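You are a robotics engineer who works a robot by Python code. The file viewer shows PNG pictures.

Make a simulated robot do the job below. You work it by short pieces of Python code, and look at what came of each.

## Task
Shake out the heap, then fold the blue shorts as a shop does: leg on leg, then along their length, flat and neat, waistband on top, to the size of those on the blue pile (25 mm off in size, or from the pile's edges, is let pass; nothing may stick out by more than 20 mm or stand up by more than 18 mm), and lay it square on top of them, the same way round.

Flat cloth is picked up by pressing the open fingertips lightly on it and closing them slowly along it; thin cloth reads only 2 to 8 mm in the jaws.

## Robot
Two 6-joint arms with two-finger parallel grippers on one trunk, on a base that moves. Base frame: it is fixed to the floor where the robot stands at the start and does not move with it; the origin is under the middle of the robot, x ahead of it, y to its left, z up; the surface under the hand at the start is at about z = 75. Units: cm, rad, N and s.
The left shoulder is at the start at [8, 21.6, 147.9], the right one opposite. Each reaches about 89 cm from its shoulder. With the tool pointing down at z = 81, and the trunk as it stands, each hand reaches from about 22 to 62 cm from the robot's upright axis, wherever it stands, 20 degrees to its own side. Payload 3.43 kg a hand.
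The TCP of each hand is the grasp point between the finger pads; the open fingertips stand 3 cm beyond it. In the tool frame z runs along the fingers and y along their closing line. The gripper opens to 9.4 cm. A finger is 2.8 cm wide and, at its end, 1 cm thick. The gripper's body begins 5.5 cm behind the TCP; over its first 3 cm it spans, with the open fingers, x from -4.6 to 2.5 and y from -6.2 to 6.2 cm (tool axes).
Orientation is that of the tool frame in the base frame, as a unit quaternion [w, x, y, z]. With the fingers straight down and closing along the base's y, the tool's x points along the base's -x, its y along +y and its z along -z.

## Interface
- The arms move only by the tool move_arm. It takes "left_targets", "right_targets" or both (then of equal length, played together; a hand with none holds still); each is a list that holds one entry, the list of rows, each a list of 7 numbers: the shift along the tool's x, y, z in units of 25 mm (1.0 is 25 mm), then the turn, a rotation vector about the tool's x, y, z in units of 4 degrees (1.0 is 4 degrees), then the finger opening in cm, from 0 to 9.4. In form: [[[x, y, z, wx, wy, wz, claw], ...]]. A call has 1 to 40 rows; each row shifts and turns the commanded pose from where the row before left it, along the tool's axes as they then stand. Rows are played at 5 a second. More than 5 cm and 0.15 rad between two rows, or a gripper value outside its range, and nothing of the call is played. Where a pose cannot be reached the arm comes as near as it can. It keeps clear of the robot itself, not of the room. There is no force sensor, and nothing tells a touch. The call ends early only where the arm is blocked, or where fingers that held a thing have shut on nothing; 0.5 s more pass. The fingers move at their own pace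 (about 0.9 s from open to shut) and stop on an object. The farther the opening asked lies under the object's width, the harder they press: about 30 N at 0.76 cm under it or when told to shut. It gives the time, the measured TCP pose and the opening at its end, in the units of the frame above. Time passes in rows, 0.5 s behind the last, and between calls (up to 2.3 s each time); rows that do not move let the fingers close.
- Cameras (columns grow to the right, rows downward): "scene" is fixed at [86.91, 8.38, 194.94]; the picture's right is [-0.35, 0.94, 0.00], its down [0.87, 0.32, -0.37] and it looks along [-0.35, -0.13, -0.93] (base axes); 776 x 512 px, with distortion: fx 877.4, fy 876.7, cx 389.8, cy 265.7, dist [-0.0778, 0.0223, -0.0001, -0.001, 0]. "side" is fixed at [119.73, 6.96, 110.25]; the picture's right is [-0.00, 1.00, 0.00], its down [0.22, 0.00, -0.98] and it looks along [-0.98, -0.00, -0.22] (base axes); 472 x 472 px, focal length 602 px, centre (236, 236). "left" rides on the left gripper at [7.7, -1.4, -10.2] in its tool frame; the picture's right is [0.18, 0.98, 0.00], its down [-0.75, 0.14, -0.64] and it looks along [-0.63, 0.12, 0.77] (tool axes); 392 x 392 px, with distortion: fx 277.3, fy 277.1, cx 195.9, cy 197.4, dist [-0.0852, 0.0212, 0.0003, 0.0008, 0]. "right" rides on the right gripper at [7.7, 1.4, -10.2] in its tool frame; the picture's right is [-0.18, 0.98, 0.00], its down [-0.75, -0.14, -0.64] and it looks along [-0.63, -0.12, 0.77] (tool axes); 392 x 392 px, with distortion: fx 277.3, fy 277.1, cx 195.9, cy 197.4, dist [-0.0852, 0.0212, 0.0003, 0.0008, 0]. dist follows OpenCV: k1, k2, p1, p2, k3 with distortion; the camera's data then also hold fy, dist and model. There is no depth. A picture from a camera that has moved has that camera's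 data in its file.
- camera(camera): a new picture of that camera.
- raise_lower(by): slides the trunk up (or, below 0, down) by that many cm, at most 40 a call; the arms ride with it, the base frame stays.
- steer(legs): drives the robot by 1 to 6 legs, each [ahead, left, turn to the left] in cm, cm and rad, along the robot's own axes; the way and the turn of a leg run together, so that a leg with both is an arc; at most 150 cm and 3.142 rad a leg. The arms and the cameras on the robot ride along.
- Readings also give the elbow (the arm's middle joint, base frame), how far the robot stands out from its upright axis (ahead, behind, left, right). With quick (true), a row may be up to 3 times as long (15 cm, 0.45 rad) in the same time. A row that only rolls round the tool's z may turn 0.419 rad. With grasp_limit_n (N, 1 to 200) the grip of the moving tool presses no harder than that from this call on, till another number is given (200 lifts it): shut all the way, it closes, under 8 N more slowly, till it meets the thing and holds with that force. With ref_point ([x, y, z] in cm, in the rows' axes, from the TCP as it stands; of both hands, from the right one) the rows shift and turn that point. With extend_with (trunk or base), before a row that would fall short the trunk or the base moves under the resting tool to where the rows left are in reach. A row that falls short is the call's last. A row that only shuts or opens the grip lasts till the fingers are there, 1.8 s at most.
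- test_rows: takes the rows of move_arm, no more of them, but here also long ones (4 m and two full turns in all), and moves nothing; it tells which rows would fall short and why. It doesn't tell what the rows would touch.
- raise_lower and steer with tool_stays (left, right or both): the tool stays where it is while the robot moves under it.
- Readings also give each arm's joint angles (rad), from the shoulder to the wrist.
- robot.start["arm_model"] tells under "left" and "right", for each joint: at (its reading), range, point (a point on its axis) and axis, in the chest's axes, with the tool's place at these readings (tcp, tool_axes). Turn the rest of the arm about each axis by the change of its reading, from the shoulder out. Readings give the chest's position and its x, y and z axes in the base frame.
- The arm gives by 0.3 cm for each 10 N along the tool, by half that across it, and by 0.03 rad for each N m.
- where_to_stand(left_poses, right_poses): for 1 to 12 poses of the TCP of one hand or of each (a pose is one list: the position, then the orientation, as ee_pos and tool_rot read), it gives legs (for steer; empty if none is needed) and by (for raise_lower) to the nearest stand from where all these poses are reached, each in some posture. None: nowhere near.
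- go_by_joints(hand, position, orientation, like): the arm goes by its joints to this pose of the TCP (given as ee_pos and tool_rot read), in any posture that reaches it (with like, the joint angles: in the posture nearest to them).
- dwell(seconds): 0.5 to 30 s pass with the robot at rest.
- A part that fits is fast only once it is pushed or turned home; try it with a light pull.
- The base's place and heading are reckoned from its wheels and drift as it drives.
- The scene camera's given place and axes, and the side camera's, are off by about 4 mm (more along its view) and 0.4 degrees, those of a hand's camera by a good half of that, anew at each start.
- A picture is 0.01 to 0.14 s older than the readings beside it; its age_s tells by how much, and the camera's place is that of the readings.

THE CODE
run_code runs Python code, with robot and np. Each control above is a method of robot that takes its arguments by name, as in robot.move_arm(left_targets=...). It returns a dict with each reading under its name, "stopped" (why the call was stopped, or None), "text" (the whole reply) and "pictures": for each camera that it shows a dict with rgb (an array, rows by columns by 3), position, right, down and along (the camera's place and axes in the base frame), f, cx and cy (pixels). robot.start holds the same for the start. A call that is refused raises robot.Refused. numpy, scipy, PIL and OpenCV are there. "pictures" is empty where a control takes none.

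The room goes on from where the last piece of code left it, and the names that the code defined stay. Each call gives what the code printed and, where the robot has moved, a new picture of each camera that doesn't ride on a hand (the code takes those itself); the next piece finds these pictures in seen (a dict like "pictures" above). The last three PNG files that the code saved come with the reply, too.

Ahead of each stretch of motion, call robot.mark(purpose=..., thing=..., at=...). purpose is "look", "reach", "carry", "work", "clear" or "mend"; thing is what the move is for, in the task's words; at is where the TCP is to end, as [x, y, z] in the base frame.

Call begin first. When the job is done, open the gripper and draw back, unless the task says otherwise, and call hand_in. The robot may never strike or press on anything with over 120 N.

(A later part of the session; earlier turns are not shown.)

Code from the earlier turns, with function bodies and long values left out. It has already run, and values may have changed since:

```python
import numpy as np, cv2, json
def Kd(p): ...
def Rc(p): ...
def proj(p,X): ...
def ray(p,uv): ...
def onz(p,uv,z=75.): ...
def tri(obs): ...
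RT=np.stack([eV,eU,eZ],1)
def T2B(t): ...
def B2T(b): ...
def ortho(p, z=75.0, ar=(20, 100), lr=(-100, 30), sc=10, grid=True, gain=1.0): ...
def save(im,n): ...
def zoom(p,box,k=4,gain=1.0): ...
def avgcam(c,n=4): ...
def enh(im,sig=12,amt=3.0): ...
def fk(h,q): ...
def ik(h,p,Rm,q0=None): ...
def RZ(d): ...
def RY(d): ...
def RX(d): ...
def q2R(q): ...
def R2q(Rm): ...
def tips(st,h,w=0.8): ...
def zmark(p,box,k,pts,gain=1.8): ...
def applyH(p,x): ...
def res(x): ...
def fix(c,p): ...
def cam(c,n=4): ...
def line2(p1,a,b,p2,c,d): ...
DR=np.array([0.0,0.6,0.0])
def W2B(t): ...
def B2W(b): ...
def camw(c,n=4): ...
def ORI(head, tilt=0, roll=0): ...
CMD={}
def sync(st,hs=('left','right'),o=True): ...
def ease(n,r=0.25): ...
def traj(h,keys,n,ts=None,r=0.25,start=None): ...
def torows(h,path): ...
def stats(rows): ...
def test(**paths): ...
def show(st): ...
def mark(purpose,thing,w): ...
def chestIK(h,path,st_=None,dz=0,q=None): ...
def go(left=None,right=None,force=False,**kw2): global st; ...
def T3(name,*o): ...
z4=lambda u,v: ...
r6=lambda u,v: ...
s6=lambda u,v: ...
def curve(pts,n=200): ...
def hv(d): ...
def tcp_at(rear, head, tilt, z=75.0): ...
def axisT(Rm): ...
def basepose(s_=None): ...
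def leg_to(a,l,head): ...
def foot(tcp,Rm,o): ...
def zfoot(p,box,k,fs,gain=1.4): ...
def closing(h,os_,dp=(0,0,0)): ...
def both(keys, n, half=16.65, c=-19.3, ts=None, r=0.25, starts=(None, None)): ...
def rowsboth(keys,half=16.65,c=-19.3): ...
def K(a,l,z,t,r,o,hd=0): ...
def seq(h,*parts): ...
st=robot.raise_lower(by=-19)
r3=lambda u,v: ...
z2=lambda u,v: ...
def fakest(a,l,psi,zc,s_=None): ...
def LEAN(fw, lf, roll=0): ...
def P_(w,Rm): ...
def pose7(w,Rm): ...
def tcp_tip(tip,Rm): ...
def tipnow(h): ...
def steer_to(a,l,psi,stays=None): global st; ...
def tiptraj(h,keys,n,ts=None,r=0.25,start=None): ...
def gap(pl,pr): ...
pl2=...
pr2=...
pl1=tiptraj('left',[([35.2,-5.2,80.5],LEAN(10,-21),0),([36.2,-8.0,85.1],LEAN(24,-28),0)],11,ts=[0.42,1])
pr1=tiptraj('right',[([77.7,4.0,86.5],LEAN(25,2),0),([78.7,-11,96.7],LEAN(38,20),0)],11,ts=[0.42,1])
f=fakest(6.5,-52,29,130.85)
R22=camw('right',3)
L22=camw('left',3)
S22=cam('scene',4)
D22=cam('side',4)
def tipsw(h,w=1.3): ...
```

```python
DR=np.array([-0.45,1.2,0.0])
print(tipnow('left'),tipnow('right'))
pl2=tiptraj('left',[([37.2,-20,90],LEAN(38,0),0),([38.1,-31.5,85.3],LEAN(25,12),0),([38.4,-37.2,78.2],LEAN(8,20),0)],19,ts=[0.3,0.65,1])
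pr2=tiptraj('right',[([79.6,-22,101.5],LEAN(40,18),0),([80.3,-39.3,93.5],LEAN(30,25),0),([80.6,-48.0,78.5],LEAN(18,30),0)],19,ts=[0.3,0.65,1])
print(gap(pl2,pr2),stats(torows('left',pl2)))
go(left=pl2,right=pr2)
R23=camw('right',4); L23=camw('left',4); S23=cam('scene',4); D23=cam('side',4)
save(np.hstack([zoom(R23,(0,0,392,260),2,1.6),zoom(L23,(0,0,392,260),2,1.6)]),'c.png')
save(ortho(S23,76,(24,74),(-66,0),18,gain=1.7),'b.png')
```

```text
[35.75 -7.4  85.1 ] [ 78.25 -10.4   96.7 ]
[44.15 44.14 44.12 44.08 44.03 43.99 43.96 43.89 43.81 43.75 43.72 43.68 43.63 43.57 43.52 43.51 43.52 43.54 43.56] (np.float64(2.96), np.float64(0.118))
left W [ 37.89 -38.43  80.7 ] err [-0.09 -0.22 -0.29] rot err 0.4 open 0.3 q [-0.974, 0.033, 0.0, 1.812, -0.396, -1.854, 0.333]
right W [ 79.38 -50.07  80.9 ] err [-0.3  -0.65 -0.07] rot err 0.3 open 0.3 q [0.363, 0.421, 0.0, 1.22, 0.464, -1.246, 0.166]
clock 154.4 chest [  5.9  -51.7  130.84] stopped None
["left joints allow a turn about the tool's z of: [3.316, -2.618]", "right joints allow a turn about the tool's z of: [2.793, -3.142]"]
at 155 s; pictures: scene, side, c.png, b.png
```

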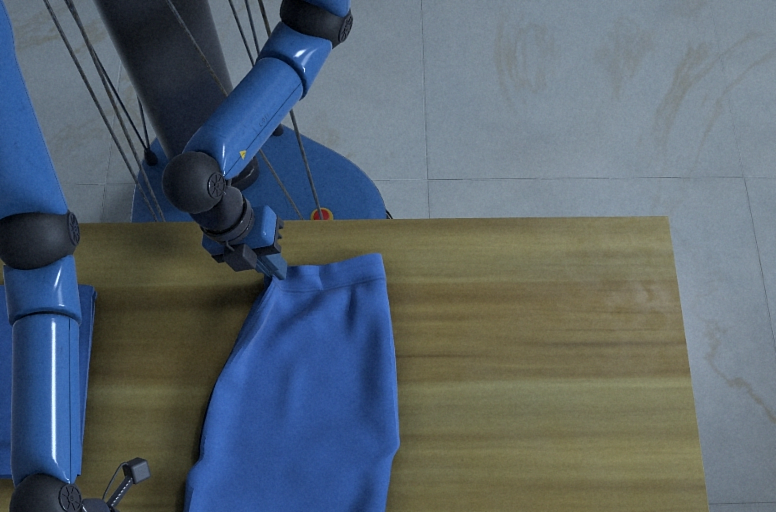

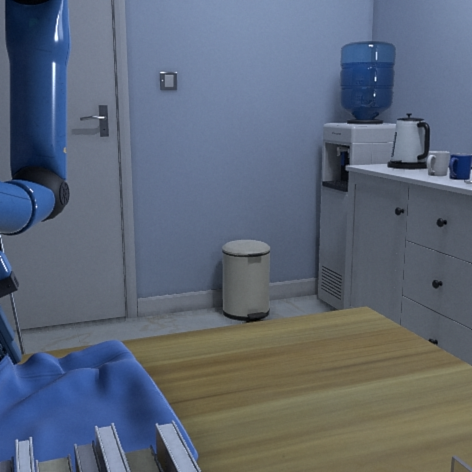

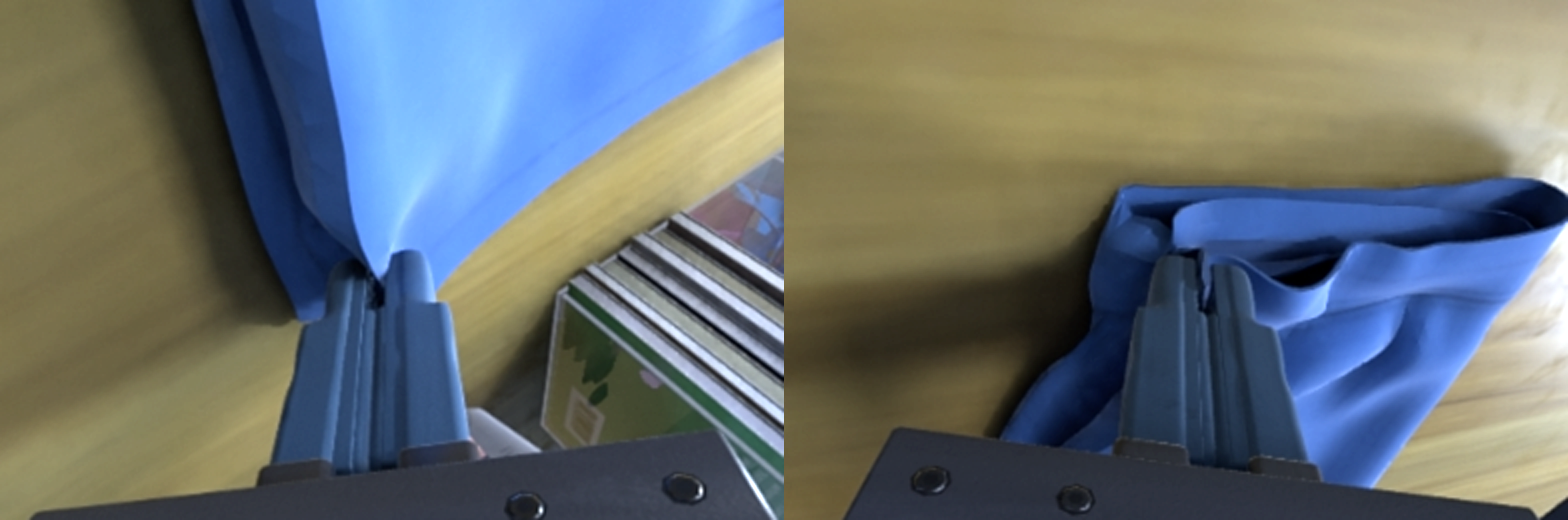

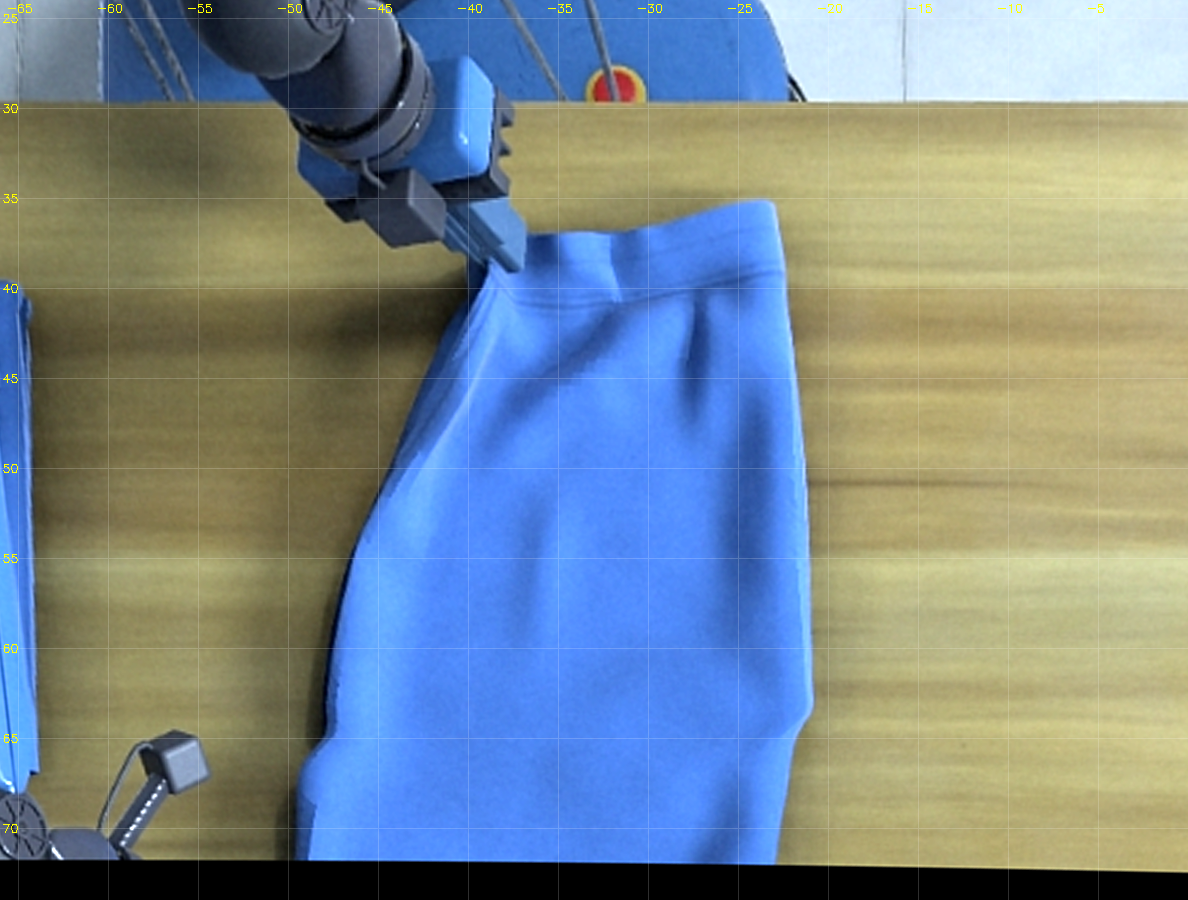

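```python
sync(st,o=False); print(tipnow('left'),tipnow('right'))
OL=LEAN(8,22); OR_=LEAN(18,38)
pl=tiptraj('left',[([37.9,-37.9,76.9],OL,0)],3); pr=tiptraj('right',[([80.6,-49.0,77.0],OR_,0)],3)
pl+=[pl[-1][:2]+(2.0,)]; pr+=[pr[-1][:2]+(2.0,)]
pl+=tiptraj('left',[([37.7,-39.2,80.5],LEAN(9,16),2.6),([39,-36.5,83.5],LEAN(14,4),4)],7,start=pl[-1])
pr+=tiptraj('right',[([79.8,-51.3,79.8],LEAN(18,32),2.6),([74,-48,87],LEAN(14,10),5)],7,start=pr[-1])
test(left=pl,right=pr)
mark("clear","blue shorts",[73,-48.5,90])
go(left=pl,right=pr)
R24=camw('right',6); L24=camw('left',4); S24=cam('scene',4); D24=cam('side',4)
save(np.hstack([zoom(R24,(0,0,392,260),2,1.5),zoom(L24,(0,0,392,260),2,1.7)]),'c.png')
save(ortho(R24,76,(66,94),(-60,-14),24,gain=1.4),'b.png')
```

```text
[ 38.32 -37.4   77.92] [ 80.32 -48.66  78.43]
left_targets 11 (np.float64(1.76), np.float64(0.062))
right_targets 11 (np.float64(2.5), np.float64(0.09))
left hand would fall short: row 3, 5 (row 3: the arm would meet the robot's body; short by 0.3 cm and 0.0 rad; another posture of the arm reaches the last pose; with extend_with the robot looks for a place from which the rows are in reach)
left hand would fall short: row 3, 5 (row 3: the arm would meet the robot's body; short by 0.3 cm and 0.0 rad; another posture of the arm reaches the last pose; with extend_with the robot looks for a place from which the rows are in reach)
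Traceback (most recent call last):
  File "code61", line 10, in <module>
    go(left=pl,right=pr)
    ~~^^^^^^^^^^^^^^^^^^
  File "code12", line 11, in go
    print(t); raise RuntimeError('not in reach')
              ^^^^^^^^^^^^^^^^^^^^^^^^^^^^^^^^^^
RuntimeError: not in reach
at 155 s; pictures: scene, side
```

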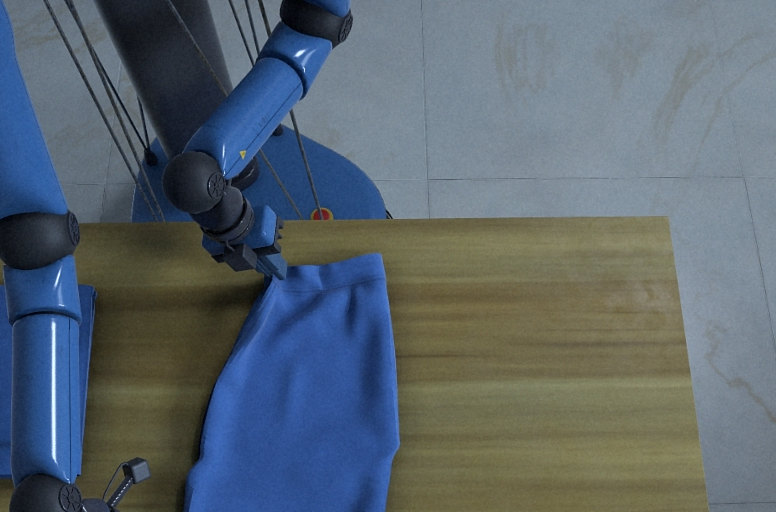

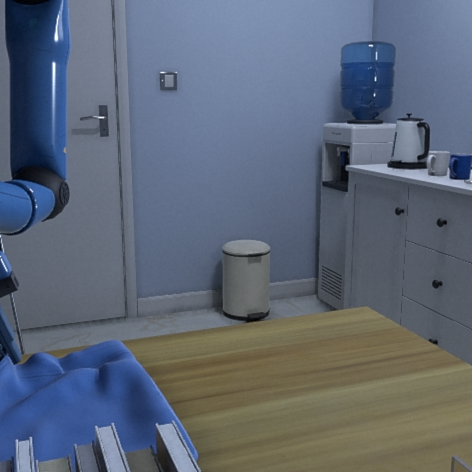

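```python
OL=LEAN(6,18)
pl=tiptraj('left',[([37.9,-37.9,76.9],OL,0)],3)
pl+=[pl[-1][:2]+(2.0,)]
pl+=tiptraj('left',[([37.8,-38.9,80.5],LEAN(9,11),2.6),([39,-36,83.5],LEAN(14,0),4)],7,start=pl[-1])
go(left=pl,right=pr)
R24=camw('right',6); L24=camw('left',4); S24=cam('scene',4); D24=cam('side',4)
save(np.hstack([zoom(R24,(0,0,392,260),2,1.5),zoom(L24,(0,0,392,260),2,1.7)]),'c.png')
save(ortho(R24,76,(66,94),(-60,-14),24,gain=1.4),'b.png')
```

```text
left W [ 38.24 -36.    86.42] err [-0.03  0.    0.01] rot err 0.1 open 4.1 q [-0.728, -0.047, 0.0, 2.115, -0.056, -1.831, 0.202]
right W [ 73.3  -48.5   89.87] err [0.02 0.01 0.  ] rot err 0.4 open 5.02 q [0.188, 0.393, 0.0, 1.634, 0.091, -1.74, 0.368]
clock 158.2 chest [  5.87 -51.68 130.84] stopped None
["left joints allow a turn about the tool's z of: [3.142, -2.793]", "right joints allow a turn about the tool's z of: [2.618, -3.316]"]
at 158 s; pictures: scene, side, c.png, b.png
```

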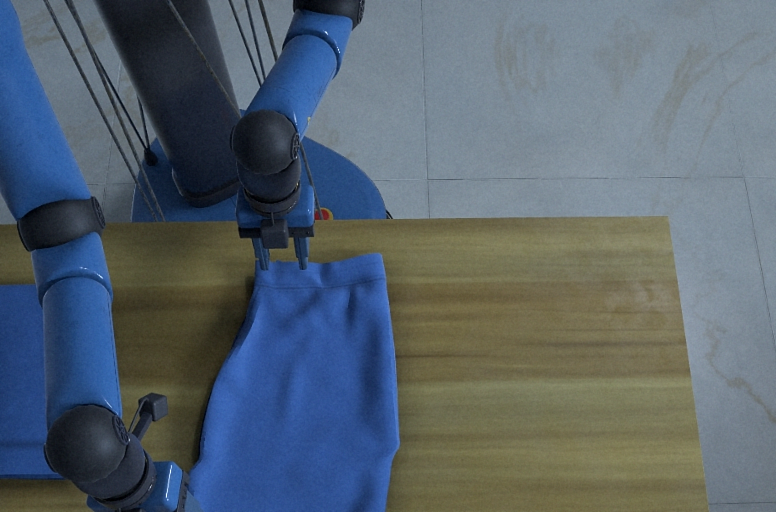

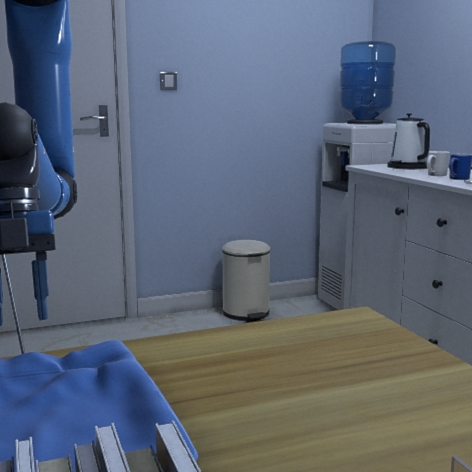

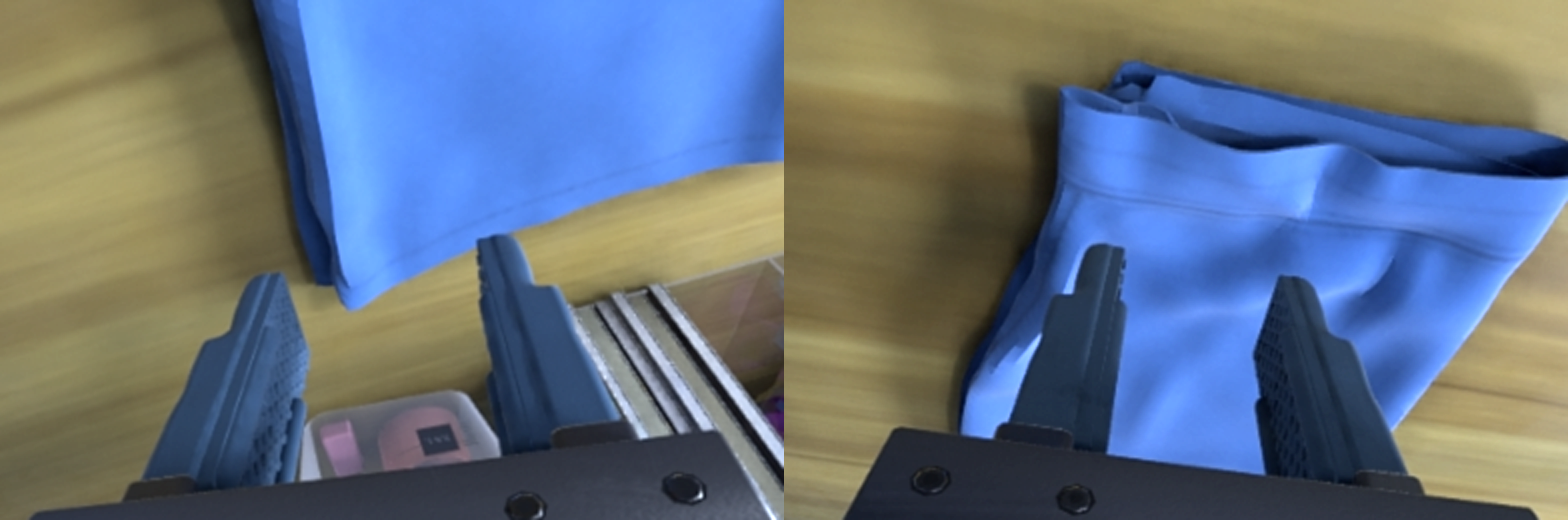

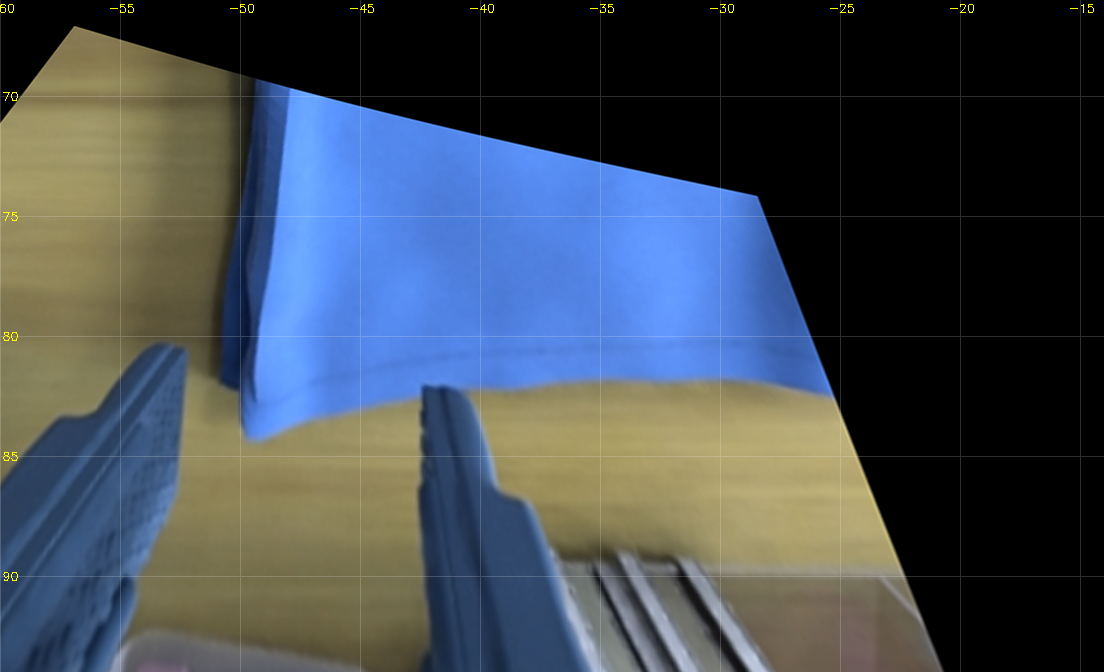

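```python
T3('upper waist corner',(L24,z2(1063-784,88)),(S24,[256,261]))
T3('waist fold top',(S24,[379,253]),(D24,[116,340]))
def viastand(w,Rm,stand):
    # pose now that will become (w,Rm) once the base has gone to 'stand'
    a0,l0,h0=basepose(); Rz=RZ(h0-stand[2]); p=np.array(w,float)-[stand[0],stand[1],0]
    return Rz@p+[a0,l0,0], RT@Rz@RT.T@Rm
stand=(-12,-31.3,0)
wl,Rl=viastand([33.5,-24.5,88],ORI(0,8,-90),stand); wr,Rr=viastand([34,-38.2,88],ORI(0,8,90),stand)
print(wl,wr)
mark("reach","waistband of the blue shorts",[33.5,-24.5,88])
pl=traj('left',[(wl,Rl,5.5)],14); pr=traj('right',[([63,-45,90],ORI(15,10,30),5.5),(wr,Rr,5.5)],14)
test(left=pl,right=pr)
go(left=pl,right=pr)
steer_to(*stand)
R25=camw('right',5); L25=camw('left',5); S25=cam('scene',5); D25=cam('side',4)
save(np.hstack([zoom(R25,(0,0,392,260),2,1.7),zoom(L25,(0,0,392,260),2,1.6)]),'c.png')
save(ortho(S25,76,(24,74),(-66,0),18,gain=1.7),'b.png')
```

```text
upper waist corner [ 36.71 -40.93  77.26] [0.17, 0.17]
waist fold top [ 35.85 -23.69  77.86] [0.41, 0.41]
[ 42.45 -23.78  88.  ] [ 49.5  -35.54  88.  ]
left_targets 14 (np.float64(1.14), np.float64(0.095))
right_targets 14 (np.float64(2.42), np.float64(0.186))
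every row is in reach
Traceback (most recent call last):
  File "code63", line 14, in <module>
    go(left=pl,right=pr)
    ~~^^^^^^^^^^^^^^^^^^
  File "code12", line 12, in go
    st=robot.move_arm(**kw,**kw2)
Refused: row 4 steps farther than a row can; nothing moved
at 158 s; pictures: scene, side
```

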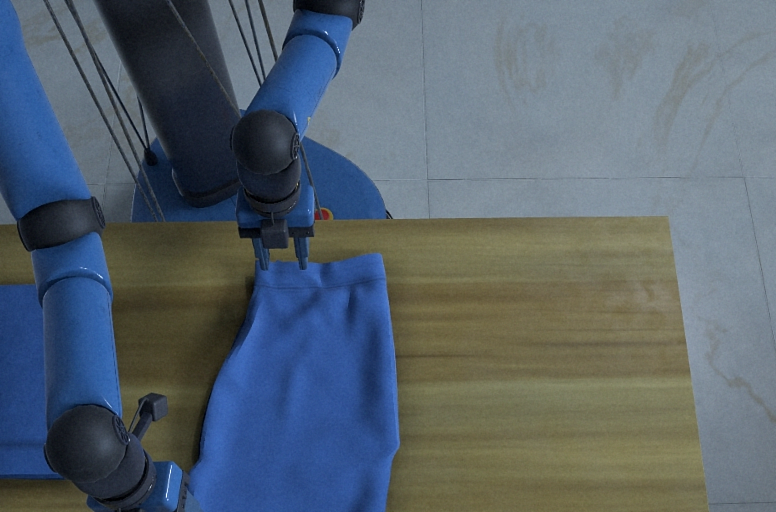

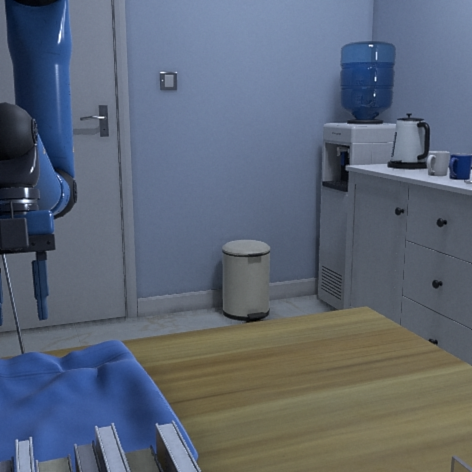

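```python
pl=traj('left',[(wl,Rl,5.5)],17); pr=traj('right',[([62,-44,90],ORI(15,10,45),5.5),(wr,Rr,5.5)],17)
print(stats(torows('right',pr)))
go(left=pl,right=pr)
steer_to(*stand)
R25=camw('right',5); L25=camw('left',5); S25=cam('scene',5); D25=cam('side',4)
save(np.hstack([zoom(R25,(0,0,392,260),2,1.7),zoom(L25,(0,0,392,260),2,1.6)]),'c.png')
save(ortho(S25,76,(24,74),(-66,0),18,gain=1.7),'b.png')
```

```text
(np.float64(2.33), np.float64(0.153))
Traceback (most recent call last):
  File "code64", line 4, in <module>
    go(left=pl,right=pr)
    ~~^^^^^^^^^^^^^^^^^^
  File "code12", line 12, in go
    st=robot.move_arm(**kw,**kw2)
Refused: row 5 steps farther than a row can; nothing moved
at 158 s; pictures: scene, side
```

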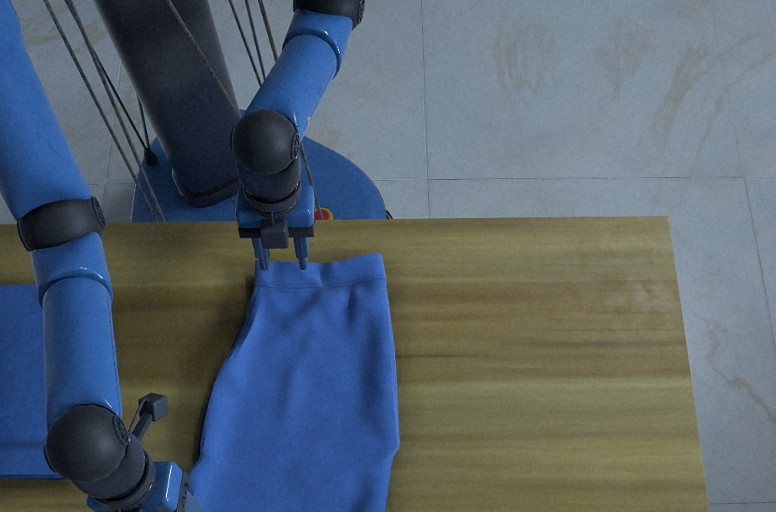

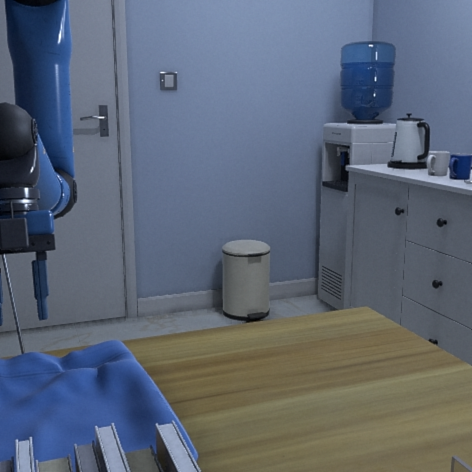

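```python
pl=traj('left',[(wl,Rl,5.5)],19); pr=traj('right',[([62,-44,90],ORI(15,10,45),5.5),(wr,Rr,5.5)],19)
print(stats(torows('right',pr)))
go(left=pl,right=pr)
steer_to(*stand)
R25=camw('right',5); L25=camw('left',5); S25=cam('scene',5); D25=cam('side',4)
save(np.hstack([zoom(R25,(0,0,392,260),2,1.7),zoom(L25,(0,0,392,260),2,1.6)]),'c.png')
save(ortho(S25,76,(24,74),(-66,0),18,gain=1.7),'b.png')
```

```text
(np.float64(2.06), np.float64(0.137))
left W [ 42.52 -23.75  87.98] err [ 0.07  0.03 -0.02] rot err 0.2 open 5.51 q [-0.401, 0.133, 0.0, 1.969, -0.059, -1.972, -1.197]
right W [ 49.53 -35.52  88.12] err [0.03 0.02 0.12] rot err 0.2 open 5.32 q [-0.396, 0.145, 0.0, 1.958, -0.059, -1.974, -1.201]
clock 162.4 chest [  5.87 -51.67 130.84] stopped None
["left joints allow a turn about the tool's z of: [1.745, -4.189]", "right joints allow a turn about the tool's z of: [4.189, -1.745]"]
left W [ 33.22 -23.81  87.99] err [0. 0. 0.] rot err 0.0 open 5.51 q [-0.401, 0.131, 0.0, 1.97, -0.059, -1.972, -1.196]
right W [ 33.84 -37.5   88.11] err [0. 0. 0.] rot err 0.0 open 5.32 q [-0.394, 0.145, 0.0, 1.957, -0.058, -1.972, -1.197]
clock 165.1 chest [-12.27 -30.81 130.84] stopped None
[-12.27 -30.81   0.28] []
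at 165 s; pictures: scene, side, c.png, b.png
```

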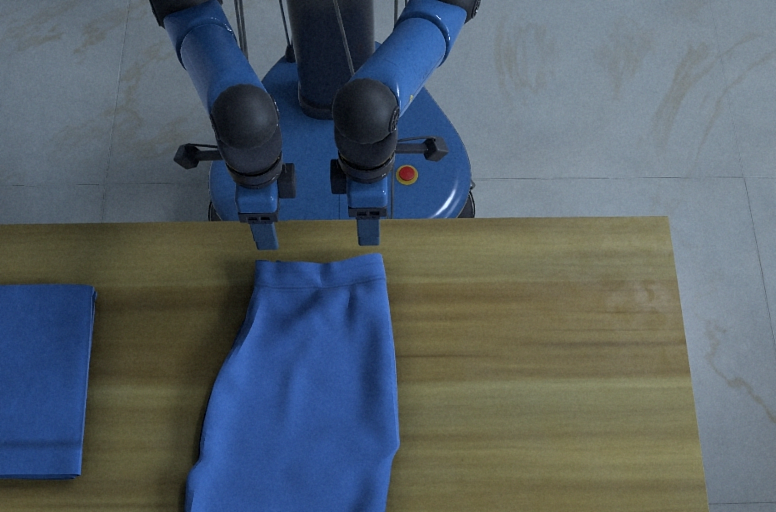

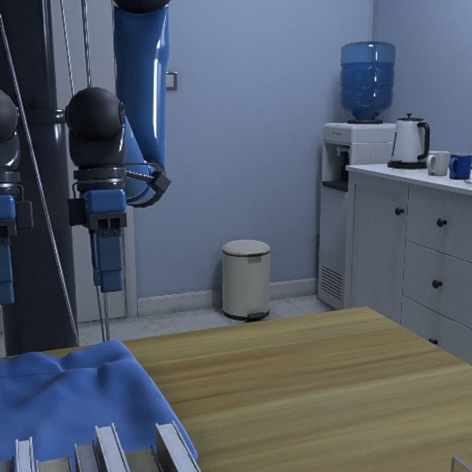

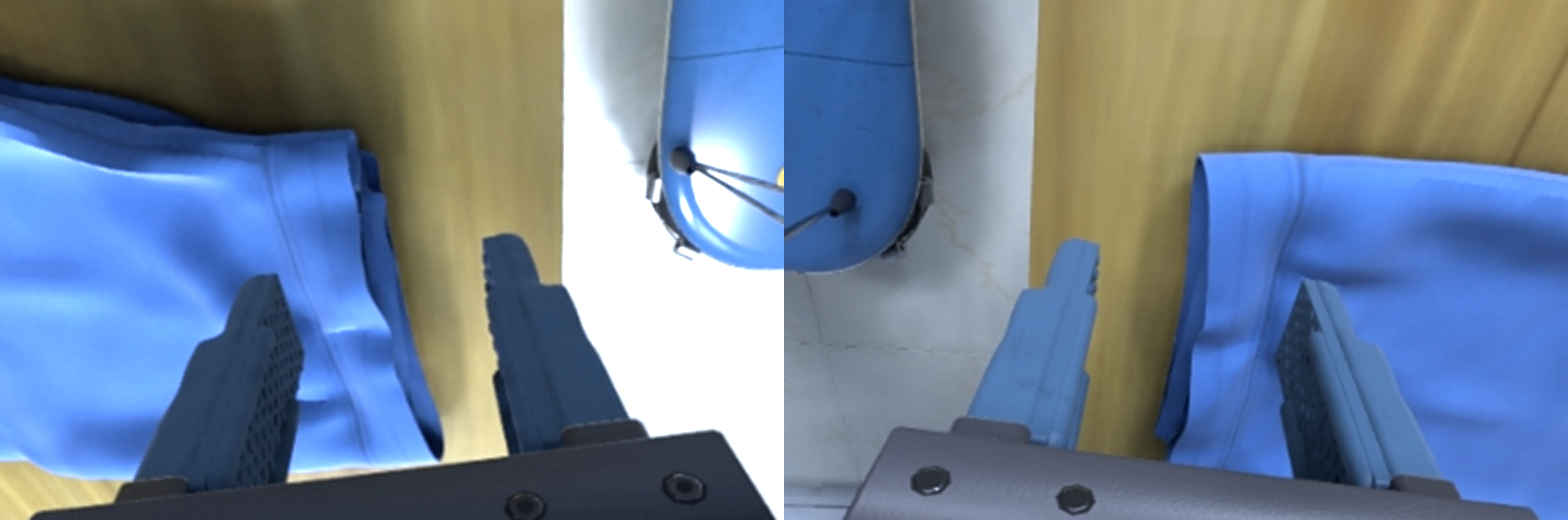

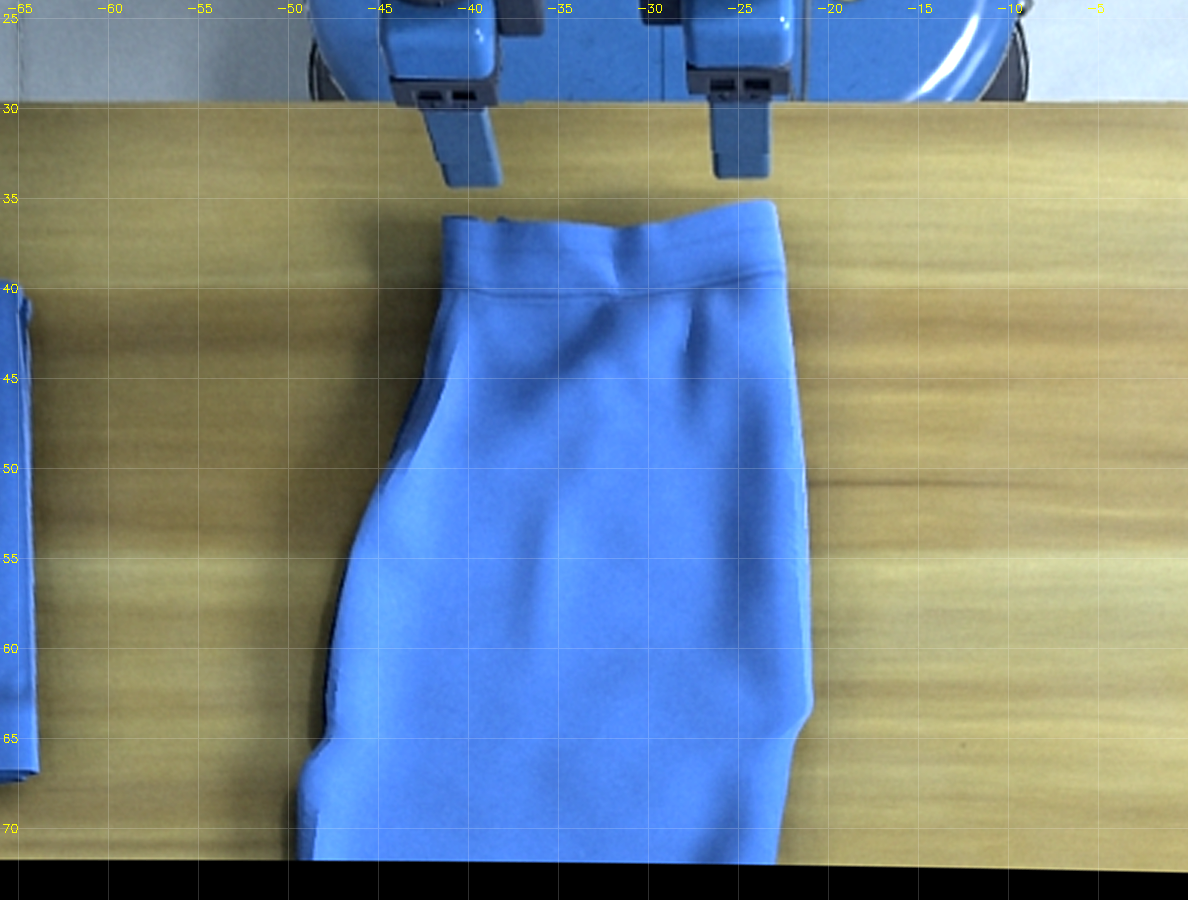

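```python
print('edge R',B2T(onz(R25,[z2(565,20),z2(561,270)],75)),'edge L',B2T(onz(L25,[z2(1038-784,20),z2(1029-784,270)],75)))
save(np.vstack([np.hstack([zmark(S25,(230,200,400,280),8,np.vstack([tipsw('left'),tipsw('right')]),1.9)]),zmark(D25,(0,250,170,320),8,np.vstack([tipsw('left'),tipsw('right')]),2.2)]),'a.png')
save(np.hstack([zoom(R25,(130,40,250,240),5,1.6),zoom(L25,(160,40,280,240),5,1.7)]),'c.png')
```

```text
edge R [[ 28.42 -42.2   75.  ]
 [ 28.62 -32.48  75.  ]] edge L [[ 28.6  -18.81  75.  ]
 [ 28.62 -28.69  75.  ]]
at 165 s; pictures: a.png, c.png
```

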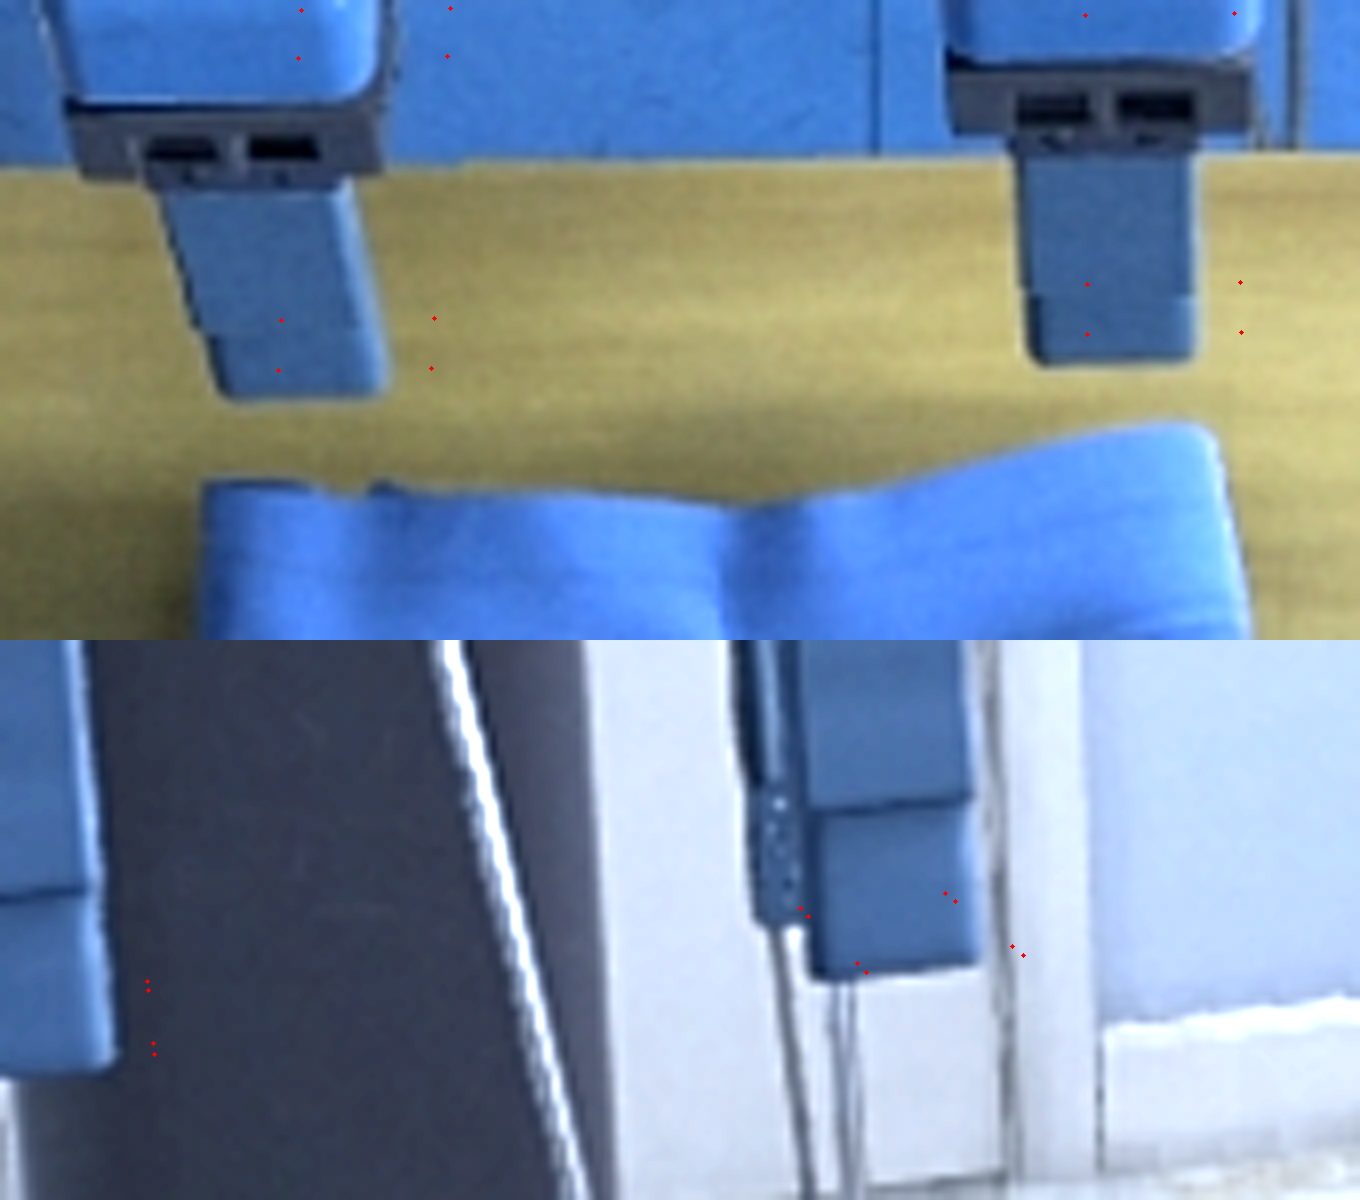

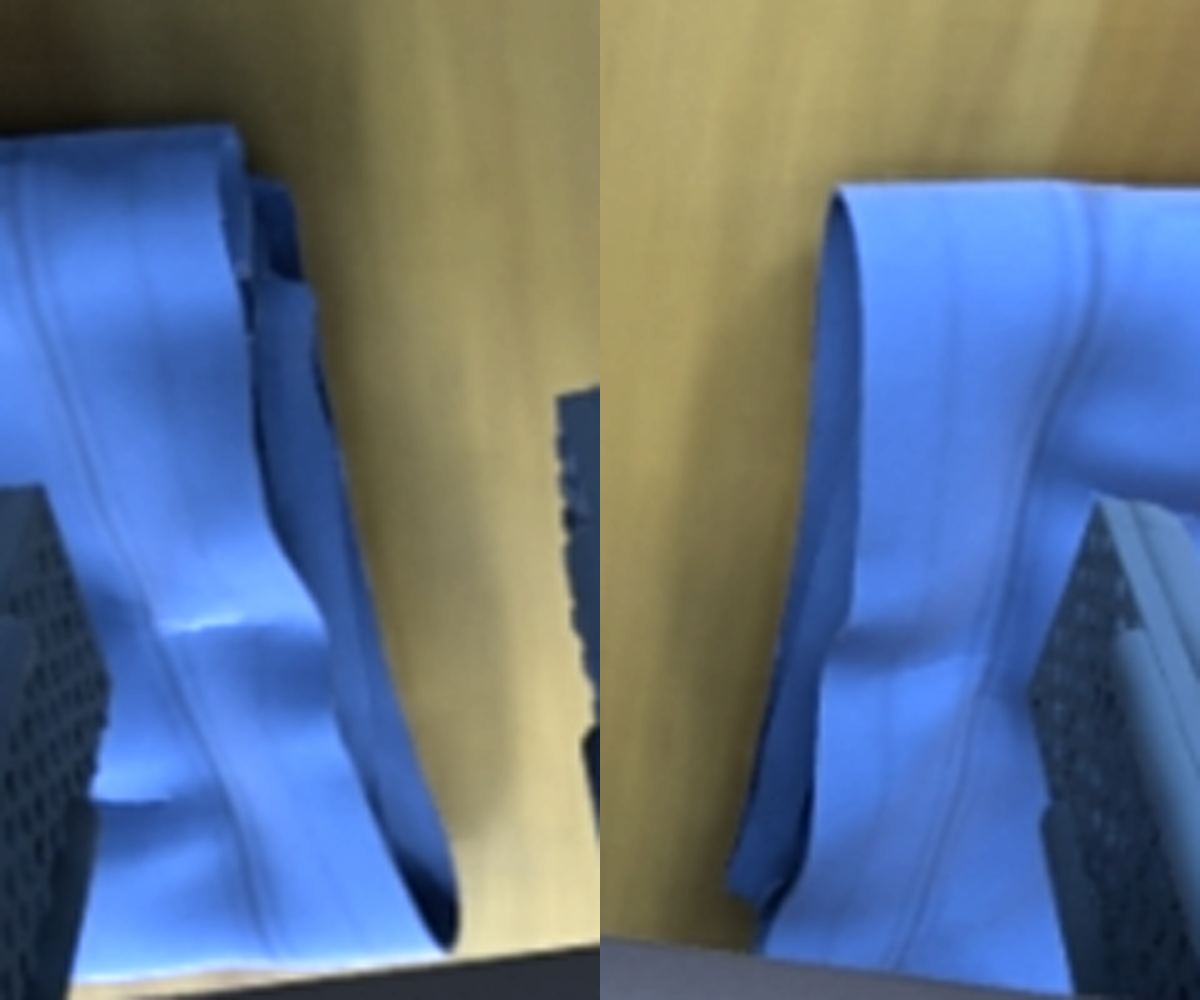

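```python
def setDR(new,*ps):
    global DR
    d=np.array(new,float)-DR; DR=np.array(new,float)
    for p in ps: p['position']=p['position']+T2B(d)
setDR([0.1,0.35,0],R25,L25)
r5=lambda u,v:[130+u/5-.4,40+v/5-.4]; l5=lambda u,v:[160+(u-600)/5-.4,40+v/5-.4]
s8=lambda u,v:[230+u/8-.44,200+v/8-.44]
T3('upper corner',(R25,r5(236,127)),(S25,s8(204,484)))
T3('lower corner peak',(R25,r5(308,287)),(L25,l5(728,888)),(S25,s8(380,482)))
T3('fold end',(R25,r5(450,950)),(L25,l5(838,188)),(S25,s8(1212,432)))
T3('kink',(R25,r5(325,628)),(L25,l5(825,680)),(S25,s8(720,508)))
print('bottom R',B2T(onz(R25,[r5(288,190),r5(325,380),r5(370,600),r5(430,800)],75.3)))
print('bottom L',B2T(onz(L25,[l5(820,250),l5(805,500),l5(780,680),l5(745,830)],75.3)))
print('top R',B2T(onz(R25,[r5(218,180),r5(248,330),r5(265,500)],77.0)))
print('top L',B2T(onz(L25,[l5(858,260),l5(862,450),l5(852,600)],77.2)))
```

```text
upper corner [ 36.56 -41.13  77.42] [0.1, 0.1]
lower corner peak [ 36.21 -38.2   76.43] [0.05, 0.05, 0.04]
fold end [ 35.6  -23.01  76.68] [0.25, 0.2, 0.06]
kink [ 37.03 -31.98  76.92] [0.06, 0.06, 0.07]
bottom R [[ 36.43 -39.45  75.3 ]
 [ 36.44 -36.14  75.3 ]
 [ 36.42 -31.54  75.3 ]
 [ 35.97 -26.31  75.3 ]]
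bottom L [[ 35.64 -24.42  75.3 ]
 [ 36.33 -29.09  75.3 ]
 [ 36.65 -33.28  75.3 ]
 [ 36.64 -37.5   75.3 ]]
top R [[ 37.06 -40.24  77.  ]
 [ 37.13 -37.87  77.  ]
 [ 37.51 -34.83  77.  ]]
top L [[ 35.82 -23.86  77.2 ]
 [ 36.61 -27.03  77.2 ]
 [ 37.11 -30.    77.2 ]]
at 165 s; pictures: none, as the robot has not moved
```

```python
mark("reach","waistband of the blue shorts",[37,-24.9,78.4])
OL=ORI(0,-1,-90); OR_=ORI(0,-1,90)
tl=np.array([36.9,-25.1,75.42]); tr=np.array([37.2,-37.6,75.42])
pl=tiptraj('left',[(tl+[-0.5,0,4],OL,5.6),(tl,OL,5.6)],8); pr=tiptraj('right',[(tr+[-0.5,0,4],OR_,5.6),(tr,OR_,5.6)],8)
test(left=pl,right=pr)
go(left=pl,right=pr)
Ra=camw('right',3); La=camw('left',3)
mark("work","blue shorts (slide the waistband to the table's edge)",[27.4,-25.1,78.4])
pl=tiptraj('left',[(tl+[-3,0,0],OL,5.6)],4); pr=tiptraj('right',[(tr+[-3,0,0],OR_,5.6)],4)
go(left=pl,right=pr)
Rb=camw('right',3); Lb=camw('left',3); S26=cam('scene',3)
save(np.vstack([np.hstack([zoom(Ra,(0,0,392,240),2,1.9),zoom(La,(0,0,392,240),2,1.8)]),np.hstack([zoom(Rb,(0,0,392,240),2,1.9),zoom(Lb,(0,0,392,240),2,1.8)])]),'c.png')
```

```text
left_targets 8 (np.float64(1.61), np.float64(0.041))
right_targets 8 (np.float64(1.6), np.float64(0.04))
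every row is in reach
left W [ 36.93 -25.21  78.71] err [-0.02 -0.11  0.29] rot err 0.4 open 5.47 q [-0.358, 0.232, 0.0, 1.538, 0.0, -1.785, -1.215]
right W [ 37.22 -37.68  78.68] err [-0.03 -0.08  0.26] rot err 0.4 open 5.62 q [-0.358, 0.239, 0.0, 1.529, 0.005, -1.778, -1.208]
clock 167.0 chest [-11.9  -31.77 130.87] stopped None
["left joints allow a turn about the tool's z of: [1.745, -4.189]", "right joints allow a turn about the tool's z of: [4.189, -1.745]"]
left W [ 34.15 -25.2   78.67] err [ 0.19 -0.1   0.25] rot err 0.9 open 5.55 q [-0.382, 0.152, 0.0, 1.646, -0.002, -1.805, -1.19]
right W [ 34.44 -37.68  78.67] err [ 0.19 -0.08  0.25] rot err 0.7 open 5.66 q [-0.382, 0.161, 0.0, 1.635, 0.003, -1.801, -1.182]
clock 168.6 chest [-11.74 -31.78 130.85] stopped None
["left joints allow a turn about the tool's z of: [1.745, -4.189]", "right joints allow a turn about the tool's z of: [4.189, -1.745]"]
at 169 s; pictures: scene, side, c.png
```

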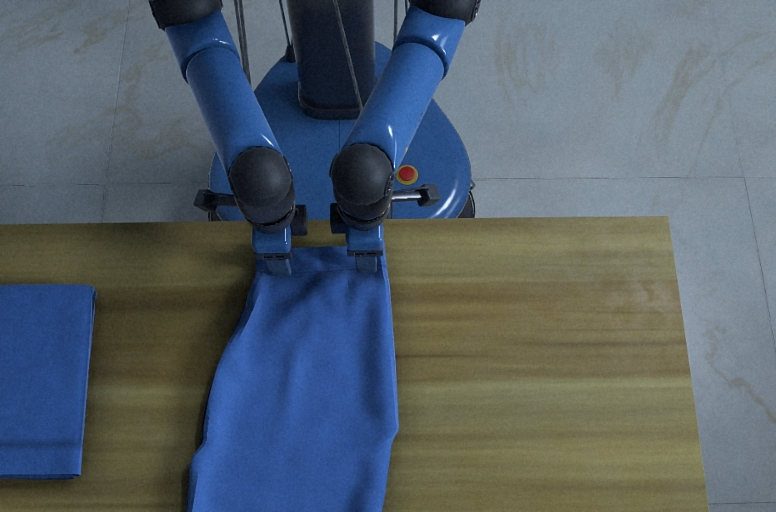

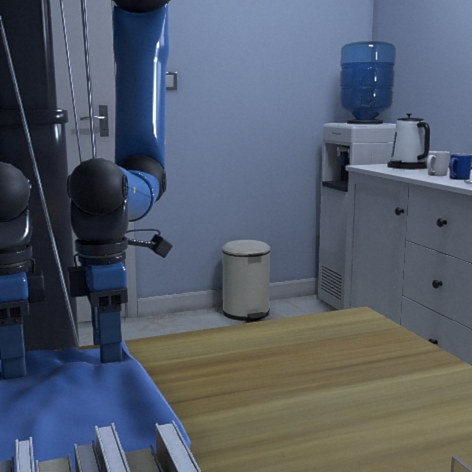

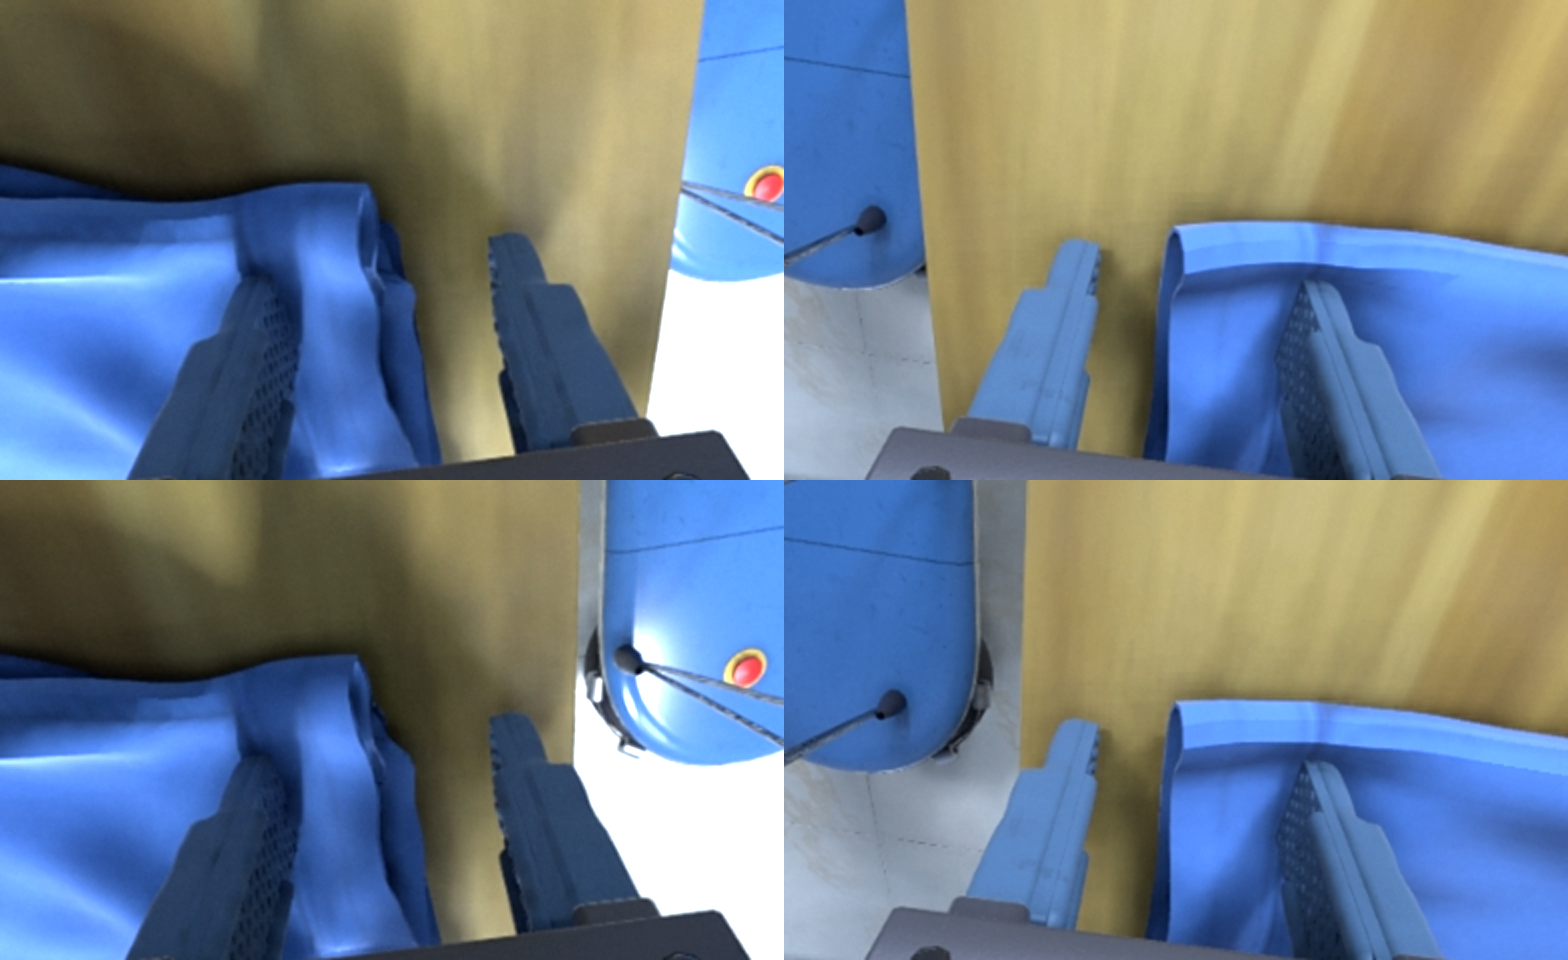

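```python
pl=tiptraj('left',[([26.8,-25.1,75.5],OL,5.6)],7); pr=tiptraj('right',[([26.4,-37.6,75.5],OR_,5.6)],7)
def pivot(h,tip0,C,hd,roll,t1,n,o=5.6):
    out=[]
    up0=np.array(tip0)+[o/2,0,0]; R1=ORI(hd,t1,roll); n1=RZ(hd)@np.array([np.cos(np.radians(t1)),0,np.sin(np.radians(t1))])
    up1=np.array(C)+n1*o/2
    for f in ease(n):
        t=-1+(t1+1)*f; Rm=ORI(hd*f,t,roll); nn=RZ(hd*f)@np.array([np.cos(np.radians(t)),0,np.sin(np.radians(t))])
        up=up0+(up1-up0)*np.array([f**2,f,f**0.8]); out.append((W2B(tcp_tip(up-nn*o/2,Rm)),Rm,o))
    return out
CL=np.array([28.85,-24.9,75.85]); CR=np.array([28.85,-37.6,75.85])
pl2=pivot('left',[26.8,-25.1,75.5],CL,-10,-90,50,9); pr2=pivot('right',[26.4,-37.6,75.5],CR,10,90,50,9)
test(left=pl+pl2,right=pr+pr2); print(chestIK('left',pl+pl2)[::3])
print(np.array([B2W(p+Rm@np.array([0,s*2.8,3]))[[0,2]] for p,Rm,o in pl2 for s in(-1,1)]).reshape(-1,4))
```

```text
left_targets 16 (np.float64(1.25), np.float64(0.124))
right_targets 16 (np.float64(1.37), np.float64(0.124))
every row is in reach
[[-0.38  0.14  1.66  0.01 -1.81 -1.19  0.  ]
 [-0.42  0.05  1.77  0.01 -1.83 -1.16  0.  ]
 [-0.45 -0.02  1.85  0.01 -1.84 -1.12  0.  ]
 [-0.53 -0.18  1.99 -0.11 -1.59 -1.11  0.  ]
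 [-0.62 -0.36  2.03 -0.31 -1.13 -1.02  0.  ]
 [-0.66 -0.45  1.96 -0.54 -0.77 -0.84  0.  ]]
[[24.01 75.57 29.6  75.75]
 [24.07 75.38 29.63 76.08]
 [24.26 75.08 29.69 76.44]
 [24.58 74.77 29.79 76.77]
 [25.01 74.46 29.93 77.09]
 [25.55 74.18 30.11 77.39]
 [26.2  73.93 30.32 77.67]
 [26.75 73.78 30.51 77.88]
 [27.08 73.71 30.62 77.99]]
at 169 s; pictures: scene, side
```

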